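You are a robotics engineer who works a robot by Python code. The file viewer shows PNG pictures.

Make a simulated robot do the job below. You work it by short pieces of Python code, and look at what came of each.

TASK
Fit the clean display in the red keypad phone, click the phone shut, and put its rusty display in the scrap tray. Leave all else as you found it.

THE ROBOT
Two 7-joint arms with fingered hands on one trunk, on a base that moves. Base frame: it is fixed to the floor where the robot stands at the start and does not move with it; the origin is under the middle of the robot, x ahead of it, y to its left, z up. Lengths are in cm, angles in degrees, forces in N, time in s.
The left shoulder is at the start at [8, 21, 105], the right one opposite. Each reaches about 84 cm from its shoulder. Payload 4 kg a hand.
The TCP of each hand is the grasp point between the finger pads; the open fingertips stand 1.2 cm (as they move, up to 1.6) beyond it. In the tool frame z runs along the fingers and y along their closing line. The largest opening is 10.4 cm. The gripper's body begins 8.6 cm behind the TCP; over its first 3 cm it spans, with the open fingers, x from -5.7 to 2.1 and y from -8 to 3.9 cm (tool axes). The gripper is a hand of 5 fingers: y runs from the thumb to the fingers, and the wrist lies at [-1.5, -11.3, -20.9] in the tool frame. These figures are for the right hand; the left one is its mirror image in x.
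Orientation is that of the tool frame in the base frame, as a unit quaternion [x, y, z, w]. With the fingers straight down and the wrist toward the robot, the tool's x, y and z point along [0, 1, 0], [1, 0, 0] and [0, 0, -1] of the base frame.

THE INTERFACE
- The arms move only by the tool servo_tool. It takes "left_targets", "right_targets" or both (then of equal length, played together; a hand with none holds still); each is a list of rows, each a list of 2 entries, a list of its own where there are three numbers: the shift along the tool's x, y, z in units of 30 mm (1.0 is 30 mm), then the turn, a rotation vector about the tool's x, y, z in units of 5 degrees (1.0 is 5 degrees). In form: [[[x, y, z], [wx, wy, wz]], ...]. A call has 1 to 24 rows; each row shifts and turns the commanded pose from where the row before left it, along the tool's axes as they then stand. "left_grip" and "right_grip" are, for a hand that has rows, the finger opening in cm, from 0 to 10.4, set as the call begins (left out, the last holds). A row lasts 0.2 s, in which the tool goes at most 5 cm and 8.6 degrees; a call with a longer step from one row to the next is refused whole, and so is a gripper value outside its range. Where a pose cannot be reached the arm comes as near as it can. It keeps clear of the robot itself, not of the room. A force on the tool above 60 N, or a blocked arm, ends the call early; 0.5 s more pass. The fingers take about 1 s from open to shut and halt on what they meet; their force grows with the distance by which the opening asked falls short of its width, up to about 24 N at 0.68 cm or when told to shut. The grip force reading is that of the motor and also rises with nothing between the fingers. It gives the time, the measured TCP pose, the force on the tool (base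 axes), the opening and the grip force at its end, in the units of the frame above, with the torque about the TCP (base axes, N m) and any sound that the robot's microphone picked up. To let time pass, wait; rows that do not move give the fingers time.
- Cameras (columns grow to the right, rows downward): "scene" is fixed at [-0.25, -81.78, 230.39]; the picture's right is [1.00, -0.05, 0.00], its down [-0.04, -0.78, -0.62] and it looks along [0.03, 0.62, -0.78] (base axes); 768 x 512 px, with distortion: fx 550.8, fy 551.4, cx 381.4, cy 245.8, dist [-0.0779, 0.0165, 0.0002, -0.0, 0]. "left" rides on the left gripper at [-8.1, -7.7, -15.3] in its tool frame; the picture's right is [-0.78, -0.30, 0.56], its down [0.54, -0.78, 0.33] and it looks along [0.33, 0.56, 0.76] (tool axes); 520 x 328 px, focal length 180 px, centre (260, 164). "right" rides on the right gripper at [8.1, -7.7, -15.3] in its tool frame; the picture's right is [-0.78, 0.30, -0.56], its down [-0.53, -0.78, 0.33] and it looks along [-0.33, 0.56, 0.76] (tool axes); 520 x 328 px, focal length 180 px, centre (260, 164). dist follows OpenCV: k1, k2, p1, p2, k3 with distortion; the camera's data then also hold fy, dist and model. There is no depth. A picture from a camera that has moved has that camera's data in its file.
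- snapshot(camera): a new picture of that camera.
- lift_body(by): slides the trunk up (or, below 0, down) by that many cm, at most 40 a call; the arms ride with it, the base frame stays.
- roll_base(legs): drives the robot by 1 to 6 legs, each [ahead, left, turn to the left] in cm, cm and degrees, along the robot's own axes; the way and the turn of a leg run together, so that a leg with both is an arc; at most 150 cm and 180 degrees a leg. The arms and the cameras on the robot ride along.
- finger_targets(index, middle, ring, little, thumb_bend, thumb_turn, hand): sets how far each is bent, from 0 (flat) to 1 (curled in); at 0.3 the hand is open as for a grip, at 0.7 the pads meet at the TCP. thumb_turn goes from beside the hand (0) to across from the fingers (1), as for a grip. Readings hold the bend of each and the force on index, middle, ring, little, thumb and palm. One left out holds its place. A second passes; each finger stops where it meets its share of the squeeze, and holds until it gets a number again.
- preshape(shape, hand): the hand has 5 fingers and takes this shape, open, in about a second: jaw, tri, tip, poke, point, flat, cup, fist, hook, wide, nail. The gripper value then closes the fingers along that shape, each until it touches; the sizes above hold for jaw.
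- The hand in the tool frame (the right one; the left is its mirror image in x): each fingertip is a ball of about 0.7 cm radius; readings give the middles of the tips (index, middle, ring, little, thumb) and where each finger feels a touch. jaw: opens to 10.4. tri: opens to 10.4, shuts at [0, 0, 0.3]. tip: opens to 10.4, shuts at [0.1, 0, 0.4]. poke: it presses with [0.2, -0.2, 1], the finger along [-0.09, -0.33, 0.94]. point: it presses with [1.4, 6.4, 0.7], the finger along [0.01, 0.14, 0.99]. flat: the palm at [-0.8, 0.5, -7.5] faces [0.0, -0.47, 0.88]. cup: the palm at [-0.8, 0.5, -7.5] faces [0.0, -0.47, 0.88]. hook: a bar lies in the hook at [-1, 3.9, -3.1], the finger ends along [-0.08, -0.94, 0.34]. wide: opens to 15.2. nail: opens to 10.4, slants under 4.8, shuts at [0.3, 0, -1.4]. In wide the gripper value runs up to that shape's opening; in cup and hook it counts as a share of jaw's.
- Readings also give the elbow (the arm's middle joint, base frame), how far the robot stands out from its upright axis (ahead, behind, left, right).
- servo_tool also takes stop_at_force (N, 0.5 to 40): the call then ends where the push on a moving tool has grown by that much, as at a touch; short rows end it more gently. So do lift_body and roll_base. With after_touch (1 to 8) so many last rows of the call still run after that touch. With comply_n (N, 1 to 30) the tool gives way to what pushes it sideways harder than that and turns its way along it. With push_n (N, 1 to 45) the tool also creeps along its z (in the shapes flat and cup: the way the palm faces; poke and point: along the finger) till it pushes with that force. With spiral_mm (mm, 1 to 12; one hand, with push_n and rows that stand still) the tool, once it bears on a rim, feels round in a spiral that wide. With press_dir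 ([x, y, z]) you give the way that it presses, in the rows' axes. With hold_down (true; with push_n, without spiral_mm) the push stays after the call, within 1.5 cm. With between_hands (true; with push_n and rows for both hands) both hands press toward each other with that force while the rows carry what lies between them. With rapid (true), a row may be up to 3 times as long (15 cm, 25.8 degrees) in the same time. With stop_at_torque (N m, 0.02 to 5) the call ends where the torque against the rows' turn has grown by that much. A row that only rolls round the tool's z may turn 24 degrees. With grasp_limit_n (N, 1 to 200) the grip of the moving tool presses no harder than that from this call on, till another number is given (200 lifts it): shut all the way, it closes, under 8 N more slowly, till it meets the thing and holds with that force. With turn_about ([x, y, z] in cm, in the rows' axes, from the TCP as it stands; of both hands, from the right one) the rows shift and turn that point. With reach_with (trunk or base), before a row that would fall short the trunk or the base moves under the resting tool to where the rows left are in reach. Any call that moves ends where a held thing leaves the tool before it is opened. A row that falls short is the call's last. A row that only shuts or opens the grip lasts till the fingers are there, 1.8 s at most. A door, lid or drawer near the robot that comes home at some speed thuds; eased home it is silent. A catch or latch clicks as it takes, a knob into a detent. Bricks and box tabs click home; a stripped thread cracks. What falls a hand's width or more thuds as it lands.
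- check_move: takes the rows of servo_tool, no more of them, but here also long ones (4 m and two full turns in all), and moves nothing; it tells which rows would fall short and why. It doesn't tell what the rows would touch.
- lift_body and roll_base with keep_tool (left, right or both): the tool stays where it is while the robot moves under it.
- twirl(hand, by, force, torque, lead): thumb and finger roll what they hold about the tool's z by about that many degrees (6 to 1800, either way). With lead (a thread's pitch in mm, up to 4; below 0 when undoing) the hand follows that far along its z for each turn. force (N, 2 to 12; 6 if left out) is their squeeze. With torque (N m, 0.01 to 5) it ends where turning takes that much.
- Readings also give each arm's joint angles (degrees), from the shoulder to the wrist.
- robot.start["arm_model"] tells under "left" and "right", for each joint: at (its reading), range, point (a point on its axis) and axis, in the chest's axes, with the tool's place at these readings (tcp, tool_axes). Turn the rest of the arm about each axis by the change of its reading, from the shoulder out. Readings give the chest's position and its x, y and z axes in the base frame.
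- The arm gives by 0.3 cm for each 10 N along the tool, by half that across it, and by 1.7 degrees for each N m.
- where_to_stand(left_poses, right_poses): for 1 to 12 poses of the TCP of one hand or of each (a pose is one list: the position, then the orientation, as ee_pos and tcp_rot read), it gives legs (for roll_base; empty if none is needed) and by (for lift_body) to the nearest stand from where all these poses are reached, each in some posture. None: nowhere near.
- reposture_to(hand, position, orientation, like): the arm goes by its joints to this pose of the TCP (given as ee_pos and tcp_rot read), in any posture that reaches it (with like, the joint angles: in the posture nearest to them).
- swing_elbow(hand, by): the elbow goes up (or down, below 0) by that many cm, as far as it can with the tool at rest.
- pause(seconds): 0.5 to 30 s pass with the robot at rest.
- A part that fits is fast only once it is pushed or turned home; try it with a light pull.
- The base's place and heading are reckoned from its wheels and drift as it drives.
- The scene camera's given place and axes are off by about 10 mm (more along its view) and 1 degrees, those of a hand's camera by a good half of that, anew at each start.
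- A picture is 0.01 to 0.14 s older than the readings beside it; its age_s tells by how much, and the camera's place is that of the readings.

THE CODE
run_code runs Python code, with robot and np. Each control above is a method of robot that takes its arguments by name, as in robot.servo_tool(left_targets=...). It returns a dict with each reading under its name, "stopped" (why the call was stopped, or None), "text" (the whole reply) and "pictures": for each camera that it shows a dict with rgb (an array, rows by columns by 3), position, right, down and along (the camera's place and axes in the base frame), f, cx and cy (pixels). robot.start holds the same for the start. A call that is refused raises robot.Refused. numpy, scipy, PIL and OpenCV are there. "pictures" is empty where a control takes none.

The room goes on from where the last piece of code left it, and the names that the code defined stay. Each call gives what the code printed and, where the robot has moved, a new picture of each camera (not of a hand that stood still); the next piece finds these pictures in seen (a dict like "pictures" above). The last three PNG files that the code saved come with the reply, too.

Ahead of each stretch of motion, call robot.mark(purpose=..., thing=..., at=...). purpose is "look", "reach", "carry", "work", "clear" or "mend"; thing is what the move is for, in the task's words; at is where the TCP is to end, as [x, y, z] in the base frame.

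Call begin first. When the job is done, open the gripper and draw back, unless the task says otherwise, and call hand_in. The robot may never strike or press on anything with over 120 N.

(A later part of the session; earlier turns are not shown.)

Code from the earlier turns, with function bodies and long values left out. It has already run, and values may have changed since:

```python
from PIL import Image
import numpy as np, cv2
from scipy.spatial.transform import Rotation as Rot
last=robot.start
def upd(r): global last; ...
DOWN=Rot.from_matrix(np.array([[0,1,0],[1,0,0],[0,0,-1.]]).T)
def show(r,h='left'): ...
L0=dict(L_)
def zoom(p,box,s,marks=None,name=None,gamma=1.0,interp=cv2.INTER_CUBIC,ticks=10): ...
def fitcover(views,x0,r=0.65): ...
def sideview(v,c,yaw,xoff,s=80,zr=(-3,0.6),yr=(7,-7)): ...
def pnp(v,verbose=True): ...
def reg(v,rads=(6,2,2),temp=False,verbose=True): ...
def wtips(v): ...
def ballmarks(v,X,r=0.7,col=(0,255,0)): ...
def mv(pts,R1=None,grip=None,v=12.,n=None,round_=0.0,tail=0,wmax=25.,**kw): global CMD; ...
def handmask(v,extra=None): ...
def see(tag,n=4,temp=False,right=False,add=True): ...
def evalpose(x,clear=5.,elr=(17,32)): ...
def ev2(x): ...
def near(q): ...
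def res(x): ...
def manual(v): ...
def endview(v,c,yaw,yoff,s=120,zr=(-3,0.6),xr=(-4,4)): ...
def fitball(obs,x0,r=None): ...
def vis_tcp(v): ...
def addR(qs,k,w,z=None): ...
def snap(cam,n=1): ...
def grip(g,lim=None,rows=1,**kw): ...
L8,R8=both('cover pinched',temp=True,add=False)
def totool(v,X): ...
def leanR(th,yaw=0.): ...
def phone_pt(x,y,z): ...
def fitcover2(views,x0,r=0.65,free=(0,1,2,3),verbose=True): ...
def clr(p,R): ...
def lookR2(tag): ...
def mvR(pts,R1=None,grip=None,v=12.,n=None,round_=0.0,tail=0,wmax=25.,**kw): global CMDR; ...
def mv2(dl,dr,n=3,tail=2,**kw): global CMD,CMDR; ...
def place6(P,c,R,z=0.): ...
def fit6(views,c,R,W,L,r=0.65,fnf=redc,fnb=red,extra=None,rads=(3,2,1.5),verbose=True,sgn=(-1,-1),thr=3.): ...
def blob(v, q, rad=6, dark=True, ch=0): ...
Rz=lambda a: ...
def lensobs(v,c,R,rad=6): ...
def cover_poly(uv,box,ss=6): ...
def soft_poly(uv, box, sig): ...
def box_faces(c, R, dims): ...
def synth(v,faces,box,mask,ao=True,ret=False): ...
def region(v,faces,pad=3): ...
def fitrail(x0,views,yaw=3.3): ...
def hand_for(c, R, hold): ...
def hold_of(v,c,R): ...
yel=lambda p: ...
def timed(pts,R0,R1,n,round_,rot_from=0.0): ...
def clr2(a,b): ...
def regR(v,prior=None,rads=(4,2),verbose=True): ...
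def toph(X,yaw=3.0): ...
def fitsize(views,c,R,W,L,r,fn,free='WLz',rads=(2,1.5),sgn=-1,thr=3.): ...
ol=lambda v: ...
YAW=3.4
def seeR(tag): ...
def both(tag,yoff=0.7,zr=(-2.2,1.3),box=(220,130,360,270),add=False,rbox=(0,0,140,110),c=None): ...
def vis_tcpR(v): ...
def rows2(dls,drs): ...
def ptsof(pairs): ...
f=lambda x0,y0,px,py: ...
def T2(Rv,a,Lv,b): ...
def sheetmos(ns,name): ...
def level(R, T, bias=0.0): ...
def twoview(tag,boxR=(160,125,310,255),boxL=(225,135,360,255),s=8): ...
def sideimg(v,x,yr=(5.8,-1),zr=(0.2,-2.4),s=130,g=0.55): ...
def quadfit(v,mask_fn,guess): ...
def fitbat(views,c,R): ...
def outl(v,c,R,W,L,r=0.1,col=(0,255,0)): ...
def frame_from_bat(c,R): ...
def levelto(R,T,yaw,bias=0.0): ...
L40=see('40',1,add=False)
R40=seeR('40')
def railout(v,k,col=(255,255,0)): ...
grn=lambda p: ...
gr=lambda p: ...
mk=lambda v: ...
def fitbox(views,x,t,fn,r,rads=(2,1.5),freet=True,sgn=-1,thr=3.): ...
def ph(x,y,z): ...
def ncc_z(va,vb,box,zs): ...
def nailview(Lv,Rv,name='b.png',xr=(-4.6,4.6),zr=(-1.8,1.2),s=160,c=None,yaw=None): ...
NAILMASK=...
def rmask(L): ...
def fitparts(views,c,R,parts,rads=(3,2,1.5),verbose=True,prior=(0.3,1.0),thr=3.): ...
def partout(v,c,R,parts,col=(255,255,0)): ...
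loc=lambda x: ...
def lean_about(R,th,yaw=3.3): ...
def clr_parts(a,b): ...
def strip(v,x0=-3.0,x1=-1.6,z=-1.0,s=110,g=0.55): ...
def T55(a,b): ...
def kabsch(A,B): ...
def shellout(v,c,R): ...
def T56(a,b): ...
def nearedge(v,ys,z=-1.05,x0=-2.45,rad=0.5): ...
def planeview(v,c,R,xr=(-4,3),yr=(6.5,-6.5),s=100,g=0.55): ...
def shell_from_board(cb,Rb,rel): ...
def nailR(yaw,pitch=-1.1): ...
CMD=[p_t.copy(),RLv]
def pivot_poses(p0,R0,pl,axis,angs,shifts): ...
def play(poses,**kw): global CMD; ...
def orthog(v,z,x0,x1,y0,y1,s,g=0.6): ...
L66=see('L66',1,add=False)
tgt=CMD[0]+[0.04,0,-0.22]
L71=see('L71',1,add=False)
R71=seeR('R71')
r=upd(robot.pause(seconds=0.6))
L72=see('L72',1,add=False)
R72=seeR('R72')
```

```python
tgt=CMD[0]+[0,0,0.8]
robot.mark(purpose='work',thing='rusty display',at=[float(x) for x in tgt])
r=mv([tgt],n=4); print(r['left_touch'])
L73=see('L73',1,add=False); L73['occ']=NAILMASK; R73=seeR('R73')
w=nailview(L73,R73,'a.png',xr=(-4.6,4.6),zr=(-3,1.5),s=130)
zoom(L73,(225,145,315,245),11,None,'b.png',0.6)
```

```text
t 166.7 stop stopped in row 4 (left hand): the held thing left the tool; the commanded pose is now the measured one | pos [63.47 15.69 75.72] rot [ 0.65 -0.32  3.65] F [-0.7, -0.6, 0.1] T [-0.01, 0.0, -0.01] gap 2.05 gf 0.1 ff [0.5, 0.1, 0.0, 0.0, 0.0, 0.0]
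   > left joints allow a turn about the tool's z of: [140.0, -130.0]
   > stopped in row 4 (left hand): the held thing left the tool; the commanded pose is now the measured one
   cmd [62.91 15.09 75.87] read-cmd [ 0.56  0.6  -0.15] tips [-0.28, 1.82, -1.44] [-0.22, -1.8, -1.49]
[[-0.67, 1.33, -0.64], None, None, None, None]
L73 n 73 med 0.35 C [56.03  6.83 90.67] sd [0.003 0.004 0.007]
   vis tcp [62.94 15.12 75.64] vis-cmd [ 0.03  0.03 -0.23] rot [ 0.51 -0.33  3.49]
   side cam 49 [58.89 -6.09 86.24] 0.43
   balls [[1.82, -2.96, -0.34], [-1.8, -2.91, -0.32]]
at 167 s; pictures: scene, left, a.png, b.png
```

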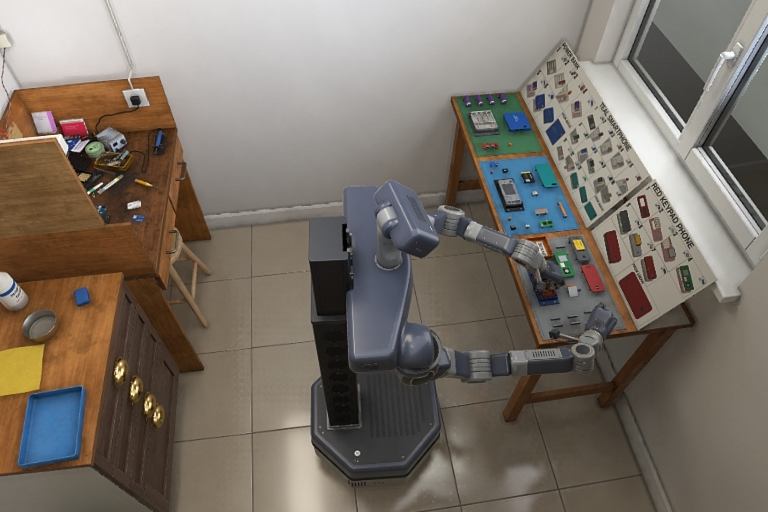

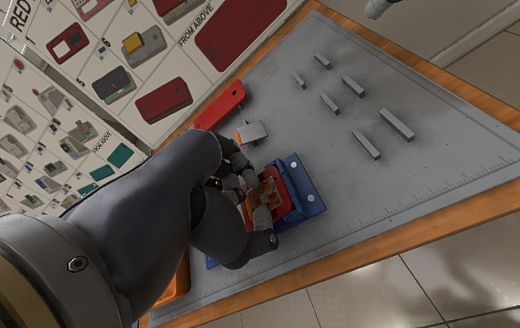

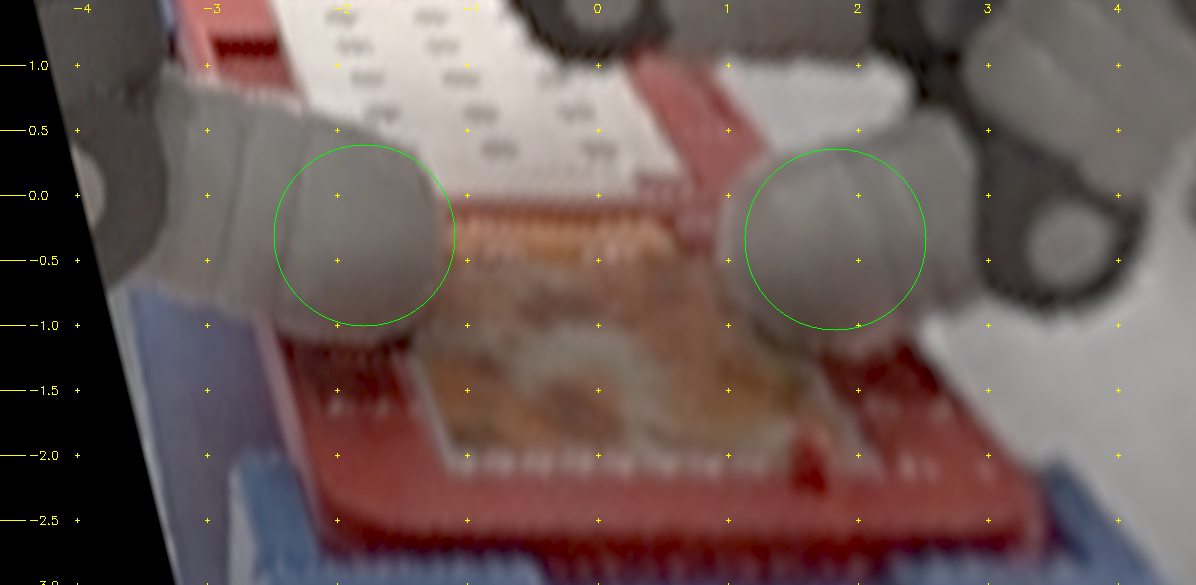

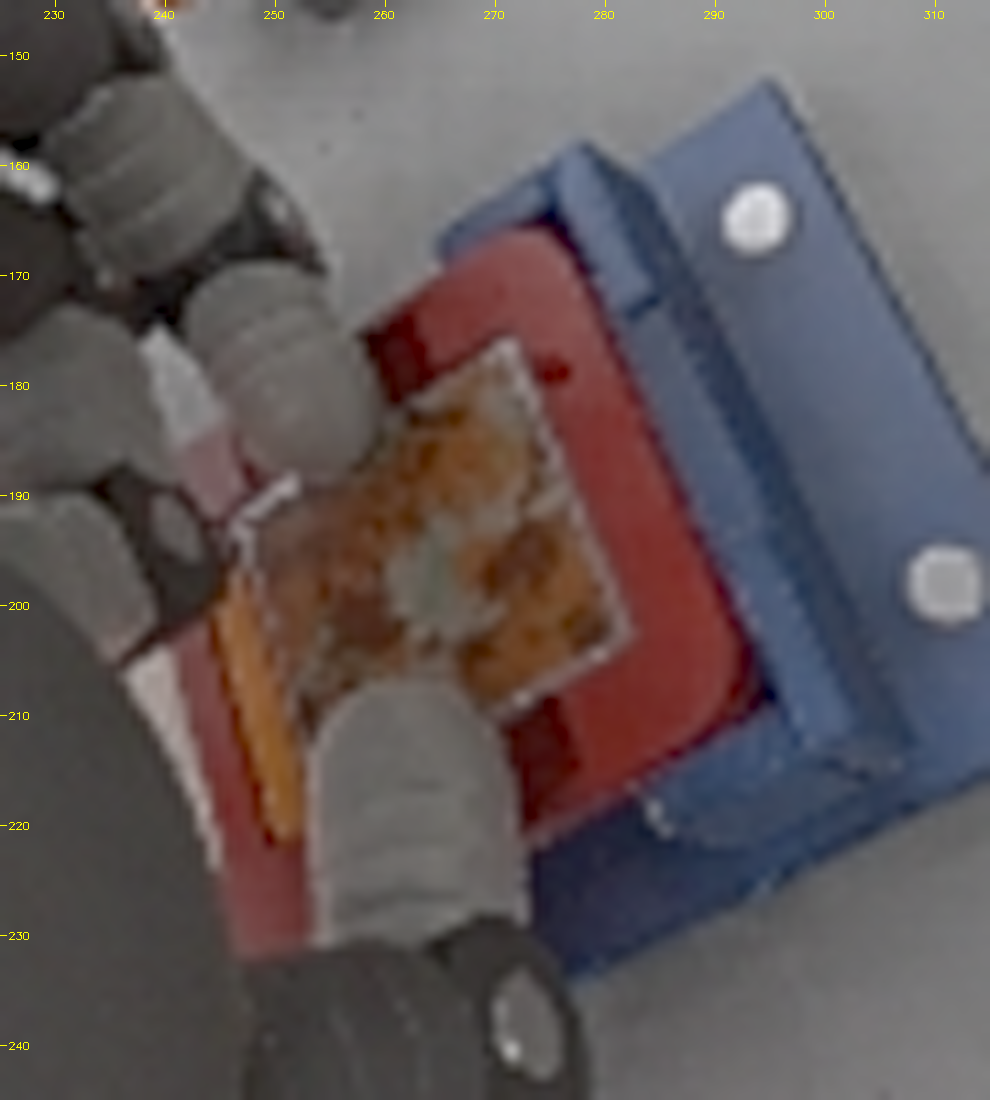

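```python
CMD=[np.array([62.91,15.13,75.62]),Rot.from_rotvec([0.3,-0.33,3.4],degrees=True)*DOWN]
RT=nailR(3.3,-1.3)
tgt=ph(-0.06,-2.9,0); tgt[2]=78.15
robot.mark(purpose='mend',thing='rusty display',at=[float(x) for x in tgt])
r=mv([tgt],RT,n=4)
r=upd(robot.preshape(shape='tip',hand='left'))
r=grip(2.7,200)
L74=see('L74',1,add=False); R74=seeR('R74')
w=nailview(L74,R74,'a.png',xr=(-4.6,4.6),zr=(-2.2,3),s=130)
zoom(L74,(205,135,325,255),9,None,'b.png',0.6)
```

```text
t 168.0 stop None | pos [63.52 15.31 78.12] rot [ 0.41 -1.54  3.49] F [-0.1, -0.7, 0.0] T [-0.02, 0.02, 0.0] gap 2.04 gf 0.1 ff [0.0, 0.0, 0.0, 0.0, 0.1, 0.1]
   > left joints allow a turn about the tool's z of: [140.0, -130.0]
   cmd [62.88 14.89 78.15] read-cmd [ 0.64  0.42 -0.03] tips [-0.34, 1.79, -1.29] [-0.22, -1.8, -1.49]
t 171.0 stop None | pos [63.5  15.36 78.14] rot [ 0.41 -1.38  3.49] F [1.0, 0.5, 0.5] T [-0.02, -0.01, -0.01] gap 2.72 gf 0.1 ff [0.0, 0.0, 0.0, 0.0, 0.0, 0.1]
   > left joints allow a turn about the tool's z of: [140.0, -130.0]
   tips [-0.03, 1.84, 0.44] [-0.04, -2.21, 0.32]
L74 n 84 med 0.36 C [55.78  6.59 93.09] sd [0.004 0.004 0.009]
   vis tcp [62.98 14.83 78.17] vis-cmd [ 0.1  -0.06  0.02] rot [ 0.29 -1.43  3.49]
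   side cam 49 [58.91 -6.1  86.24] 0.49
   balls [[1.88, -2.99, 0.34], [-2.17, -3.01, 0.36]]
at 171 s; pictures: scene, left, a.png, b.png
```

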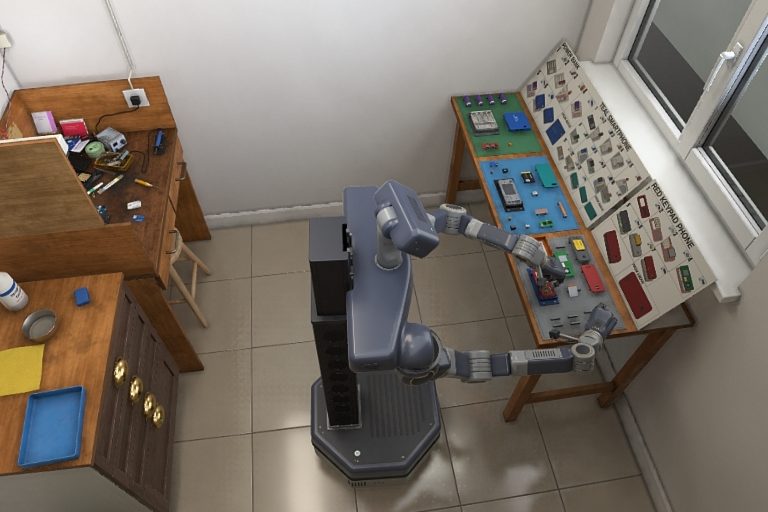

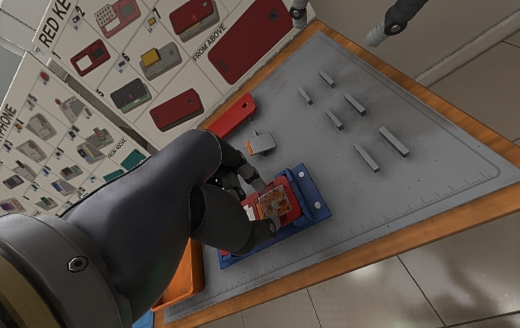

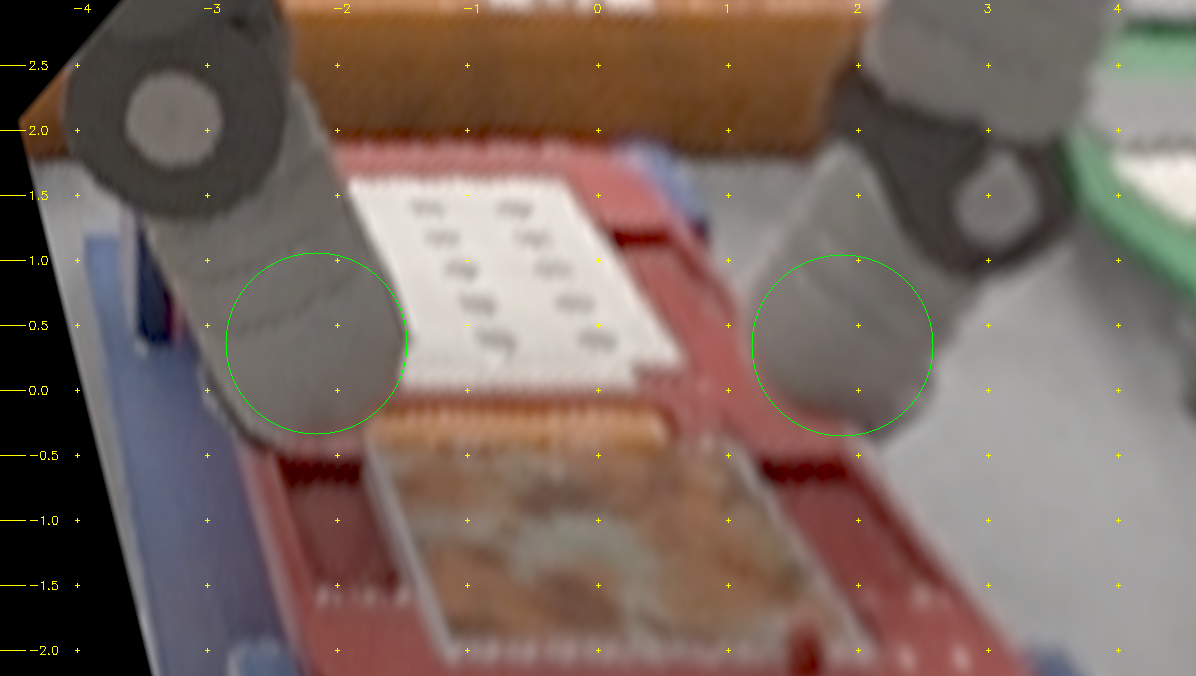

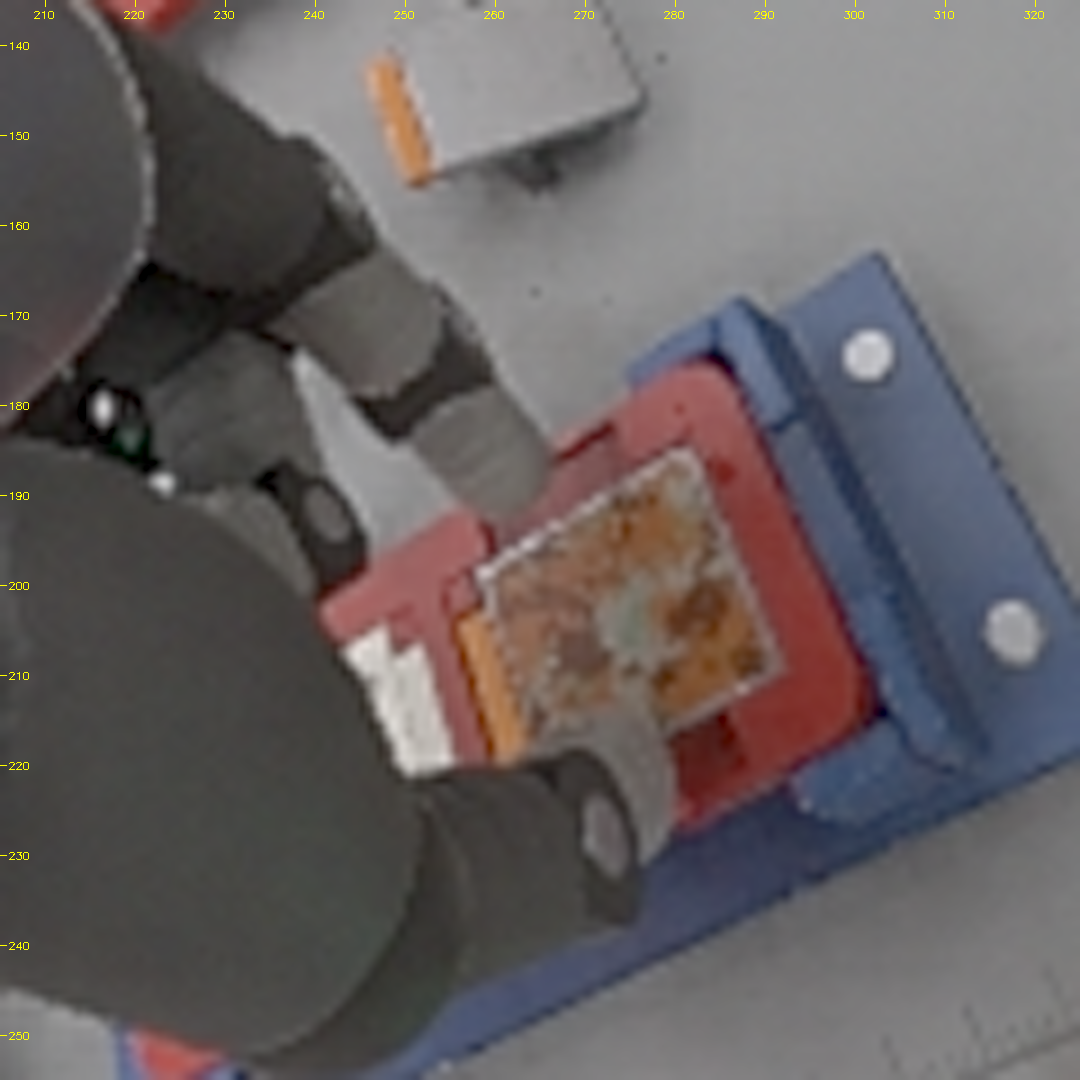

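```python
tgt=CMD[0]+Rz(YAW).apply([0.08,0.08,-1.0])
robot.mark(purpose='reach',thing='rusty display',at=[float(x) for x in tgt])
r=mv([CMD[0]+Rz(YAW).apply([0.08,0.08,-0.4]),tgt],grip=2.2,n=6,round_=0.2); print(r['left_touch'])
L75=see('L75',1,add=False); R75=seeR('R75')
w=nailview(L75,R75,'a.png',xr=(-4.6,4.6),zr=(-2.5,2),s=130)
zoom(L75,(225,155,315,245),11,None,'b.png',0.6)
def touches(v,r=None):
    r=r or last; p,R=vis_tcp(v); return [None if t is None else toph(p+R.apply(t),YAW).tolist() for t in (r['left_touch'][0],r['left_touch'][4])]
print(touches(L75))
```

```text
t 172.6 stop None | pos [63.53 15.5  77.34] rot [ 0.32 -1.46  3.4 ] F [-0.1, -0.8, 2.9] T [-0.03, 0.05, -0.02] gap 2.28 gf 0.2 ff [0.2, 0.0, 0.1, 0.0, 3.1, 0.0]
   > left joints allow a turn about the tool's z of: [140.0, -130.0]
   cmd [62.96 14.98 77.15] read-cmd [0.57 0.52 0.19] tips [-0.07, 1.84, 0.38] [0.01, -1.8, 0.35]
[None, None, None, None, [-0.26, -2.12, 1.12]]
L75 n 82 med 0.31 C [55.84  6.63 92.2 ] sd [0.004 0.004 0.008]
   vis tcp [63.05 14.87 77.28] vis-cmd [ 0.09 -0.11  0.13] rot [ 0.29 -1.48  3.5 ]
   side cam 49 [58.89 -6.09 86.24] 0.45
   balls [[1.95, -3.0, -0.48], [-1.69, -2.92, -0.55]]
[None, [-1.99, -3.19, -1.33]]
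at 173 s; pictures: scene, left, a.png, b.png
```

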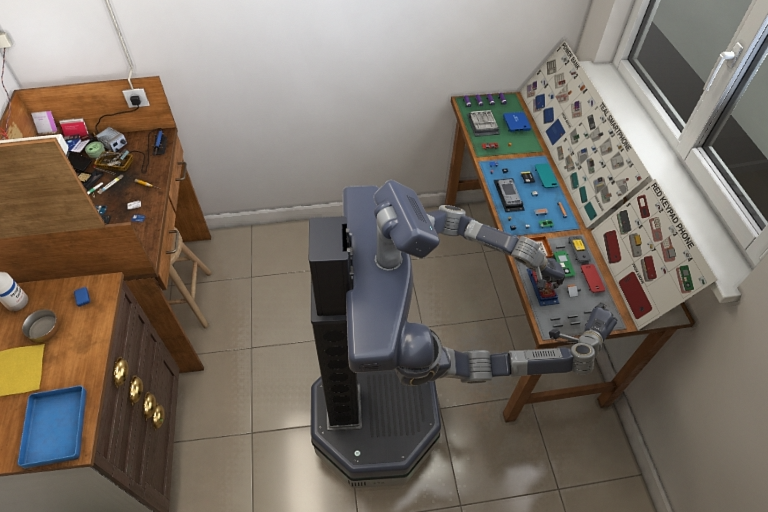

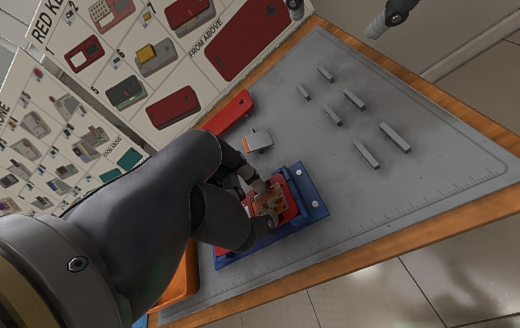

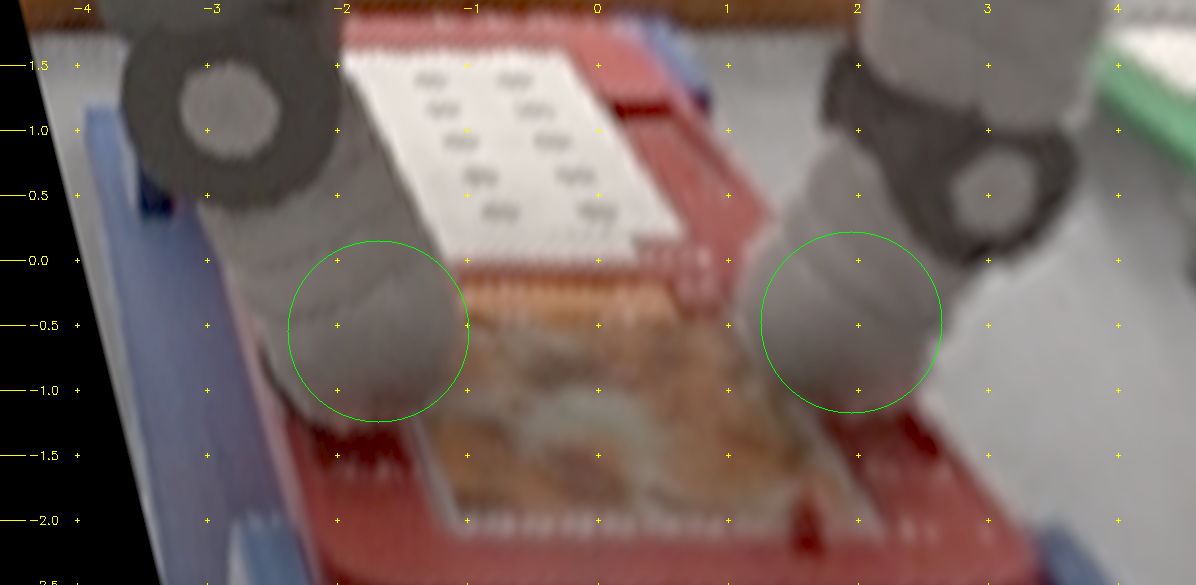

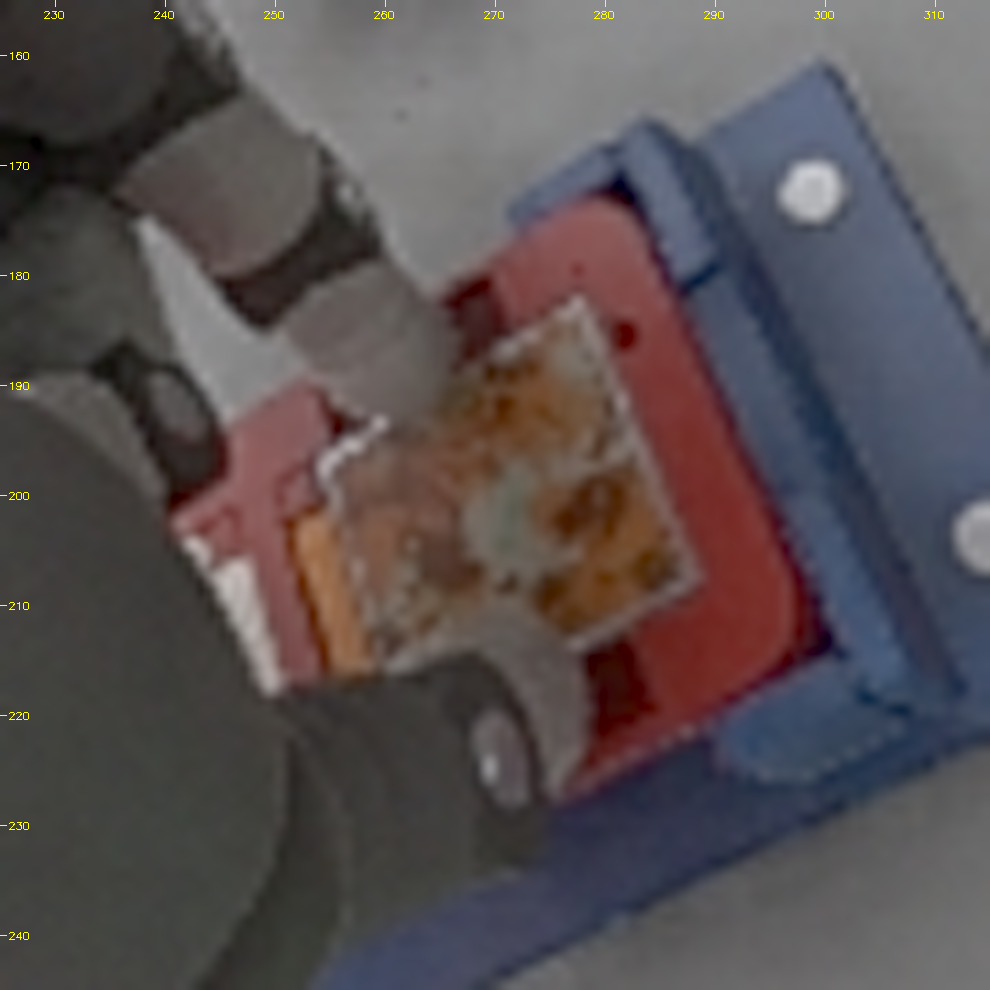

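```python
tgt=CMD[0]+Rz(YAW).apply([-0.1,0.05,-0.02])
RT=nailR(3.3,-0.2)
robot.mark(purpose='reach',thing='rusty display',at=[float(x) for x in tgt])
r=mv([tgt],RT,grip=0.4,n=2,tail=5,grasp_limit_n=8); print(r['left_touch'])
L76=see('L76',1,add=False); R76=seeR('R76')
w=nailview(L76,R76,'a.png',xr=(-4.6,4.6),zr=(-2.5,2),s=130)
zoom(L76,(225,155,315,245),11,None,'b.png',0.6)
print(touches(L76))
```

```text
t 174.5 stop None | pos [63.44 15.47 77.38] rot [ 0.24 -0.73  3.49] F [1.9, 0.0, 4.3] T [0.01, -0.04, -0.02] gap 1.09 gf 7.9 ff [10.0, 0.0, 0.1, 0.0, 7.5, 0.0]
   > left joints allow a turn about the tool's z of: [140.0, -130.0]
   cmd [62.85 15.02 77.13] read-cmd [0.59 0.45 0.25] tips [0.11, 1.52, 0.53] [0.04, -1.54, 0.34]
[[0.31, 1.54, 1.07], None, None, None, [0.51, -1.52, 1.12]]
L76 n 78 med 0.36 C [55.96  6.76 92.39] sd [0.004 0.004 0.008]
   vis tcp [62.97 14.96 77.35] vis-cmd [ 0.11 -0.06  0.22] rot [ 0.19 -0.7   3.46]
   side cam 49 [58.89 -6.11 86.24] 0.55
   balls [[1.56, -2.72, -0.59], [-1.5, -2.8, -0.44]]
[[1.58, -2.52, -1.13], [-1.48, -2.33, -1.22]]
at 174 s; pictures: scene, left, a.png, b.png
```

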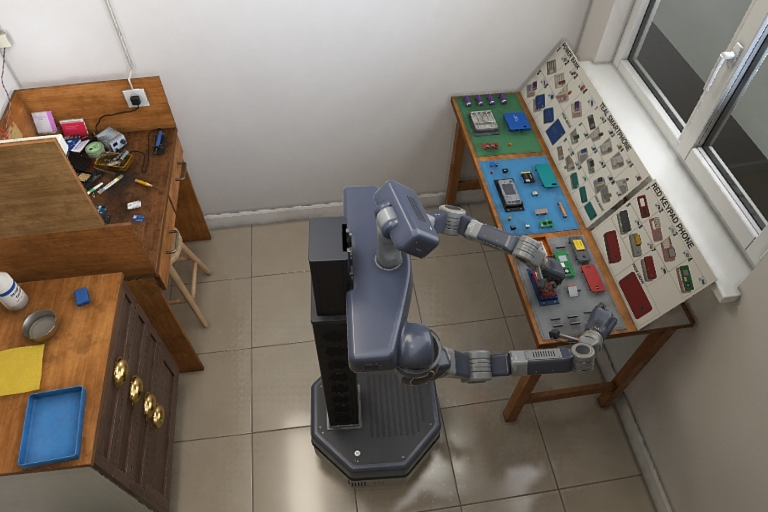

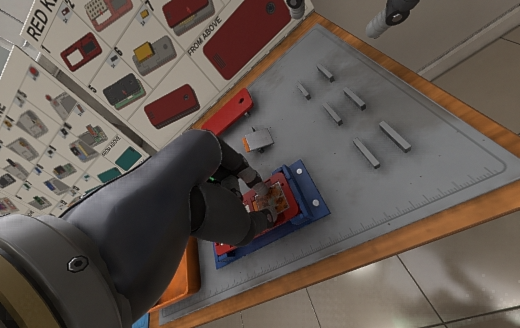

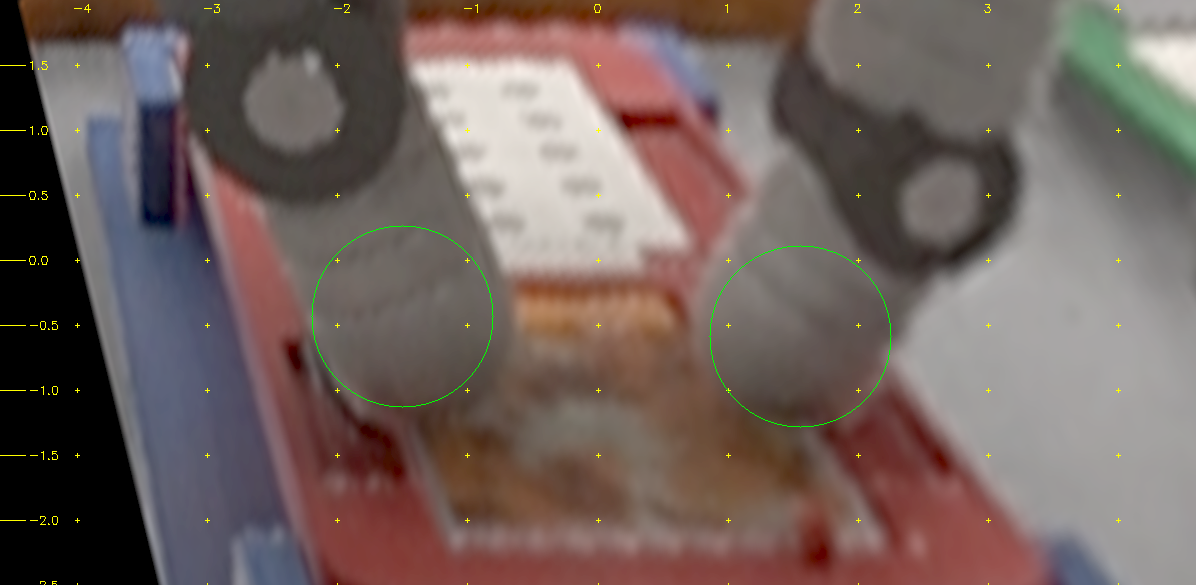

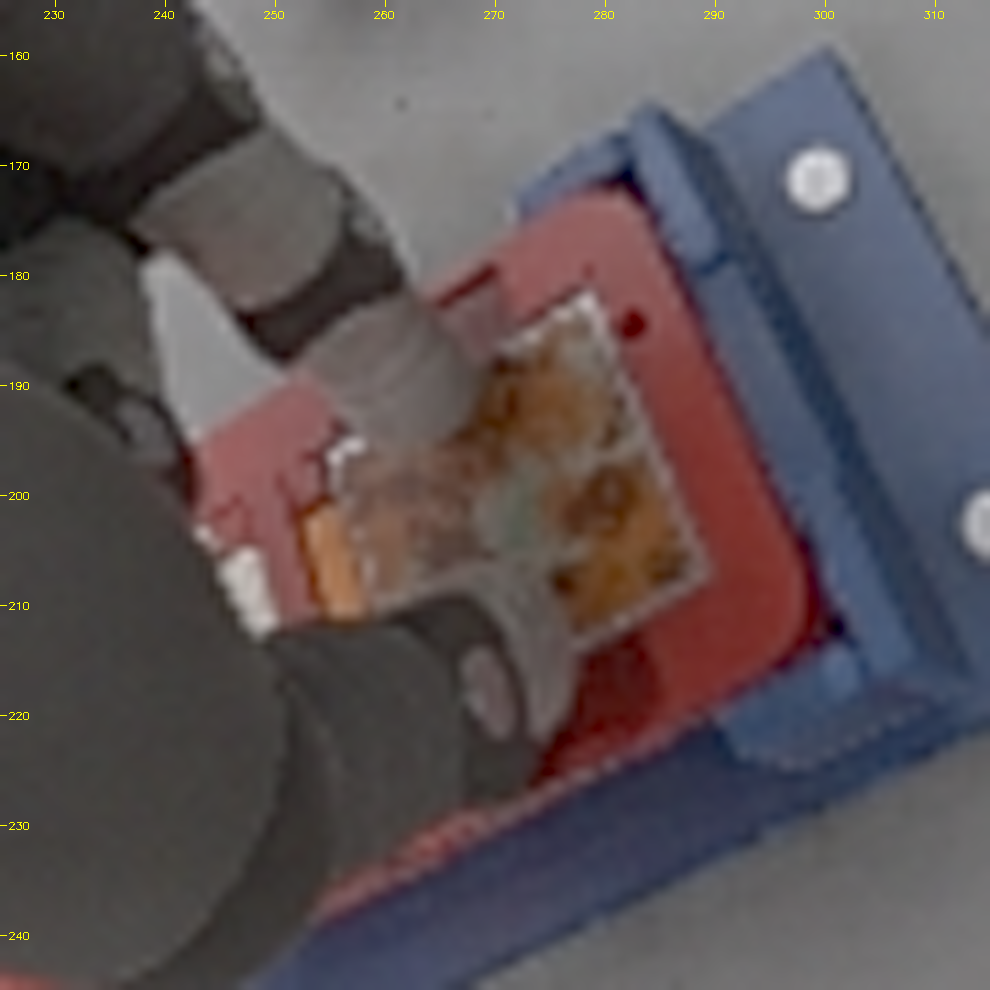

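```python
tgt=CMD[0]+[0.03,0,0.65]
robot.mark(purpose='carry',thing='rusty display',at=[float(x) for x in tgt])
r=mv([tgt],n=5); print(r['left_touch'])
L77=see('L77',1,add=False); R77=seeR('R77')
w=nailview(L77,R77,'a.png',xr=(-4.6,4.6),zr=(-3.5,2),s=130)
zoom(L77,(225,155,315,245),11,None,'b.png',0.6)
print(touches(L77))
```

```text
t 175.8 stop None | pos [63.54 15.49 77.78] rot [ 0.32 -0.32  3.4 ] F [0.9, 0.7, 0.3] T [-0.01, -0.01, 0.0] gap 1.05 gf 7.7 ff [6.7, 0.1, 0.0, 0.1, 6.3, 0.1]
   > left joints allow a turn about the tool's z of: [140.0, -130.0]
   cmd [62.88 15.02 77.78] read-cmd [ 0.66  0.47 -0.  ] tips [-0.03, 1.33, 0.34] [0.04, -1.54, 0.34]
[[0.51, 1.45, 1.06], None, None, None, [0.62, -1.62, 1.13]]
L77 n 78 med 0.29 C [56.05  6.73 92.86] sd [0.004 0.004 0.008]
   vis tcp [63.   14.94 77.8 ] vis-cmd [ 0.11 -0.08  0.02] rot [ 0.23 -0.44  3.44]
   side cam 49 [58.91 -6.1  86.23] 0.49
   balls [[1.39, -2.89, 0.04], [-1.48, -2.82, 0.02]]
[[1.52, -2.35, -0.68], [-1.55, -2.24, -0.77]]
at 176 s; pictures: scene, left, a.png, b.png
```

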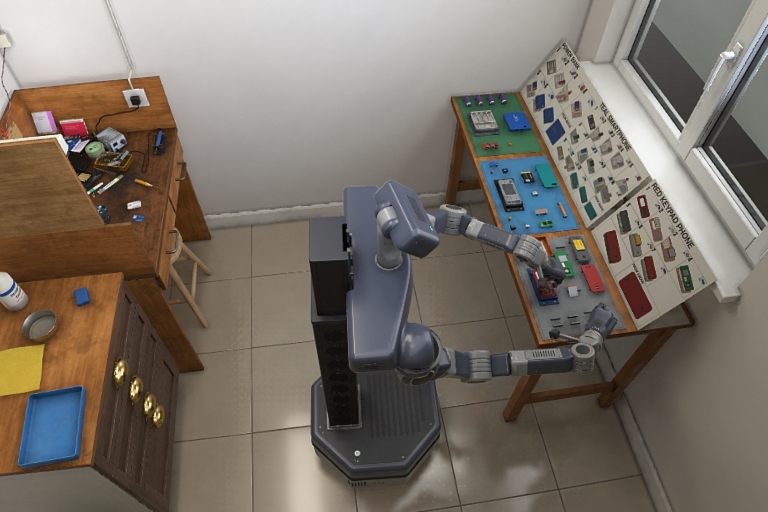

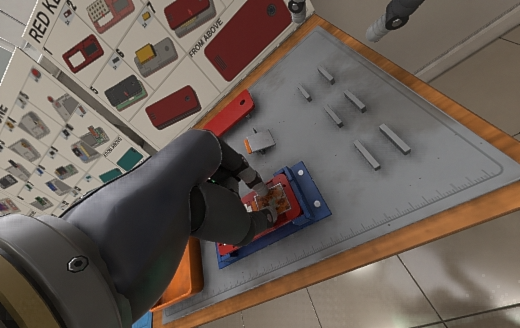

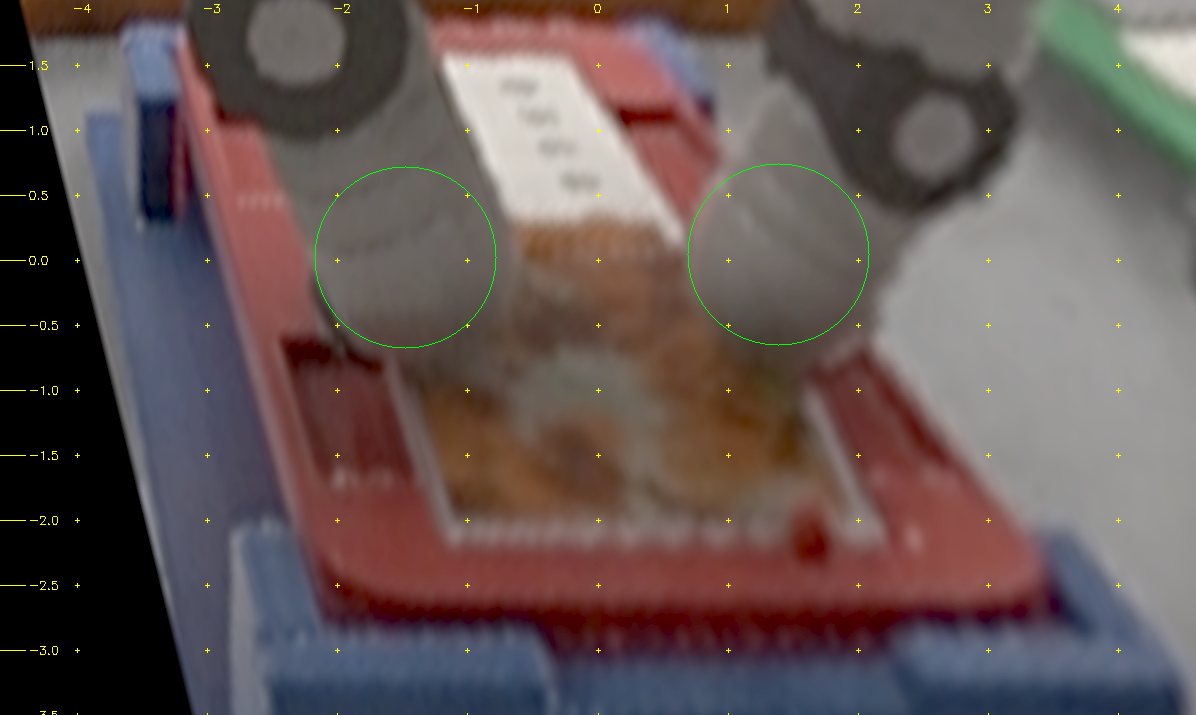

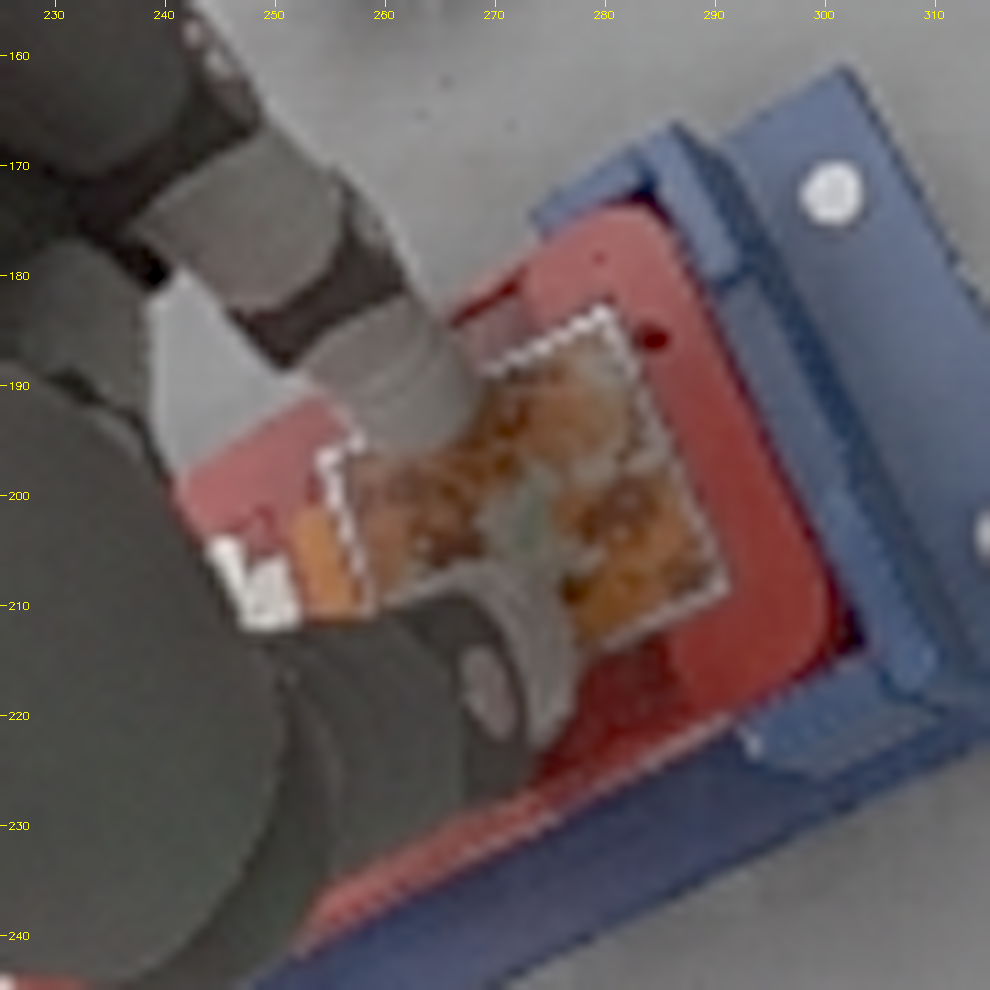

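```python
tgt=CMD[0]+Rz(YAW).apply([0.0,0.15,1.6])
robot.mark(purpose='carry',thing='rusty display',at=[float(x) for x in tgt])
r=mv([tgt],n=6); print(r['left_touch'])
L78=see('L78',1,add=False); R78=seeR('R78')
w=nailview(L78,R78,'a.png',xr=(-4.6,4.6),zr=(-3,3),s=130)
zoom(L78,(225,155,315,245),11,None,'b.png',0.6)
print(touches(L78))
```

```text
t 177.3 stop None | pos [63.38 15.68 79.35] rot [ 0.32 -0.32  3.4 ] F [0.4, 0.6, 0.4] T [-0.02, 0.01, 0.01] gap 1.04 gf 7.9 ff [6.7, 0.1, 0.1, 0.0, 6.6, 0.1]
   > left joints allow a turn about the tool's z of: [140.0, -130.0]
   cmd [62.88 15.17 79.38] read-cmd [ 0.5   0.51 -0.03] tips [-0.03, 1.33, 0.34] [0.04, -1.54, 0.34]
[[0.48, 1.52, 1.09], None, None, None, [0.59, -1.59, 1.18]]
L78 n 86 med 0.3 C [55.99  6.89 94.42] sd [0.005 0.004 0.01 ]
   vis tcp [62.93 15.1  79.36] vis-cmd [ 0.06 -0.07 -0.02] rot [ 0.24 -0.41  3.44]
   side cam 49 [58.9  -6.09 86.24] 0.46
   balls [[1.33, -2.72, 1.6], [-1.54, -2.65, 1.57]]
[[1.53, -2.21, 0.85], [-1.58, -2.1, 0.74]]
at 177 s; pictures: scene, left, a.png, b.png
```

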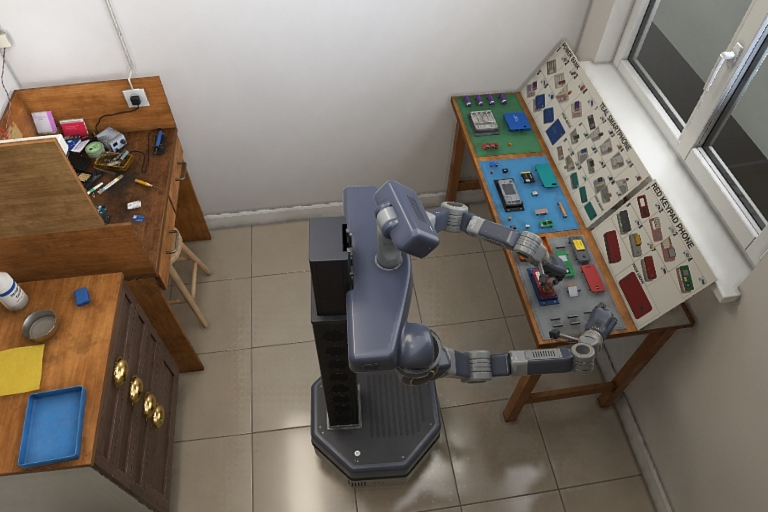

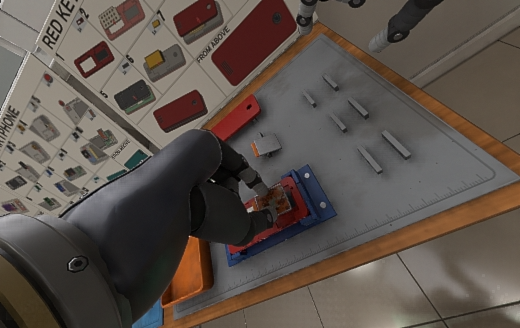

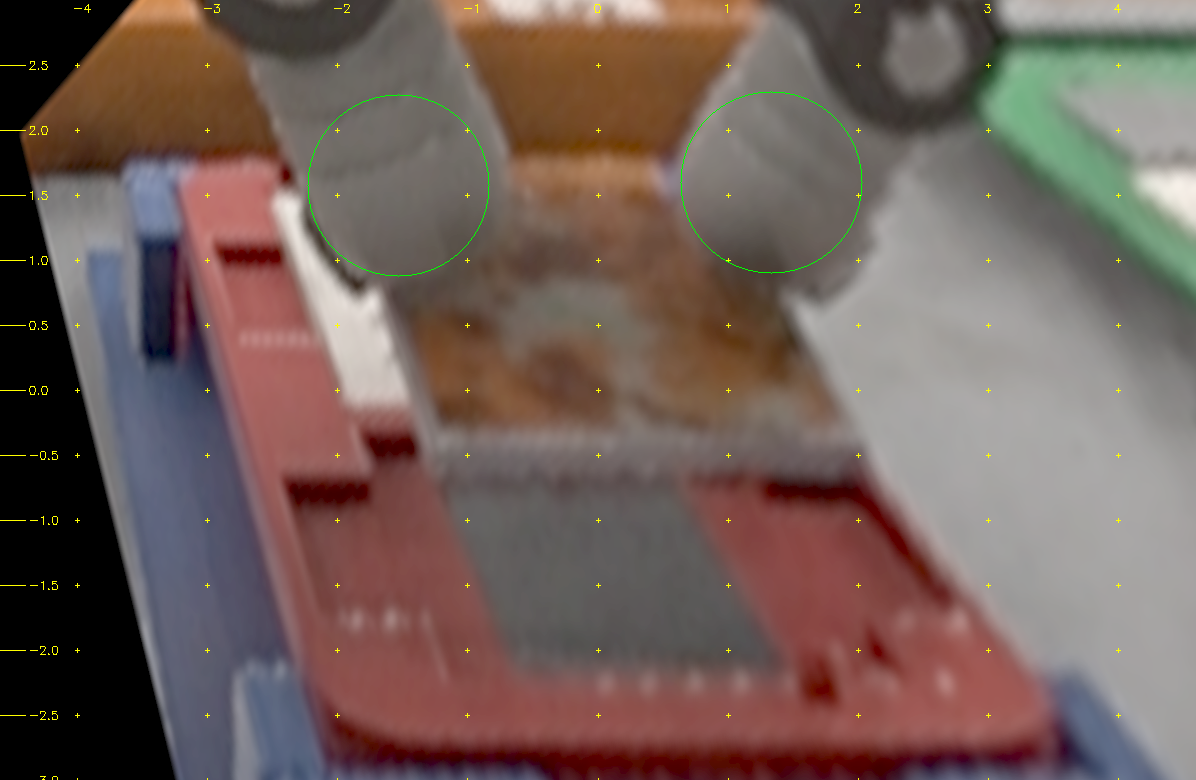

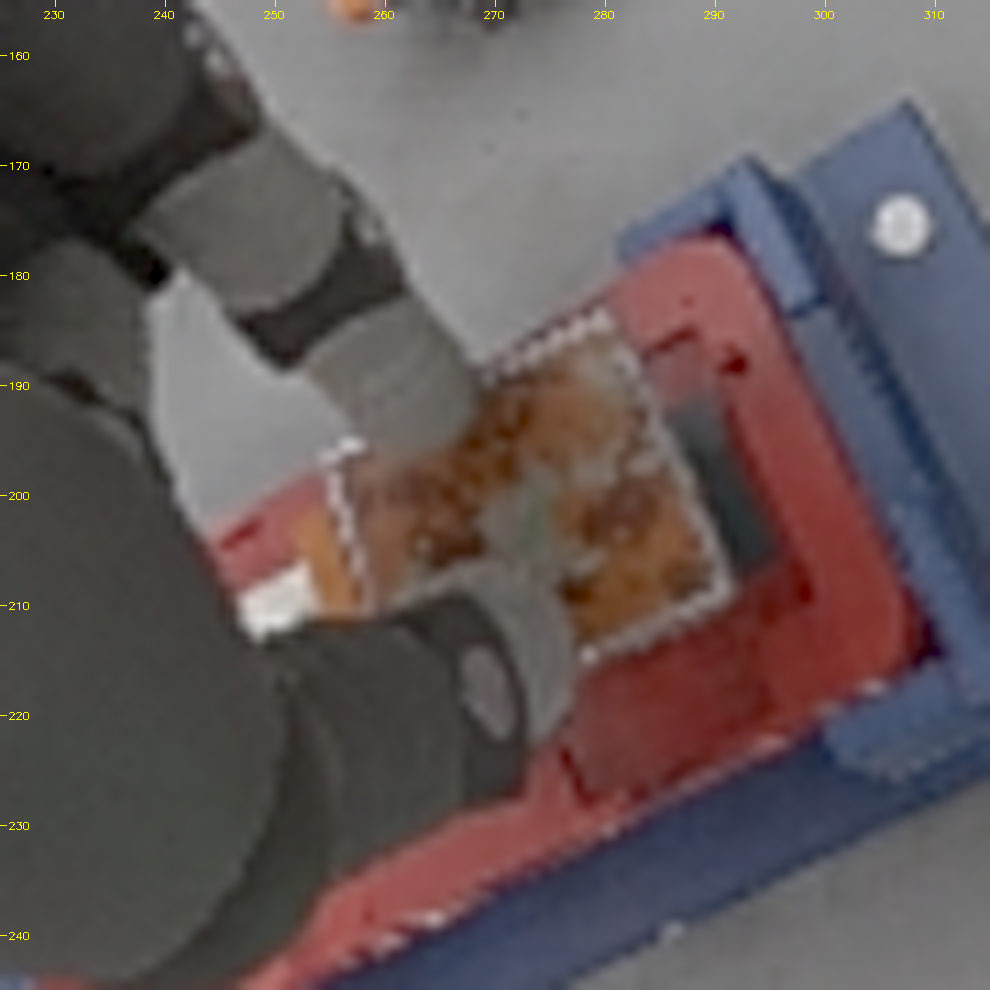

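```python
ims=[orthog(v,76.6,54,72,25,41,32) for v in (L0,L66,R78)]
Image.fromarray(np.hstack(ims)).save('a.png')
S=seen['scene']; zoom(S,(505,225,575,275),14,None,'b.png')
```

```text
at 177 s; pictures: a.png, b.png
```

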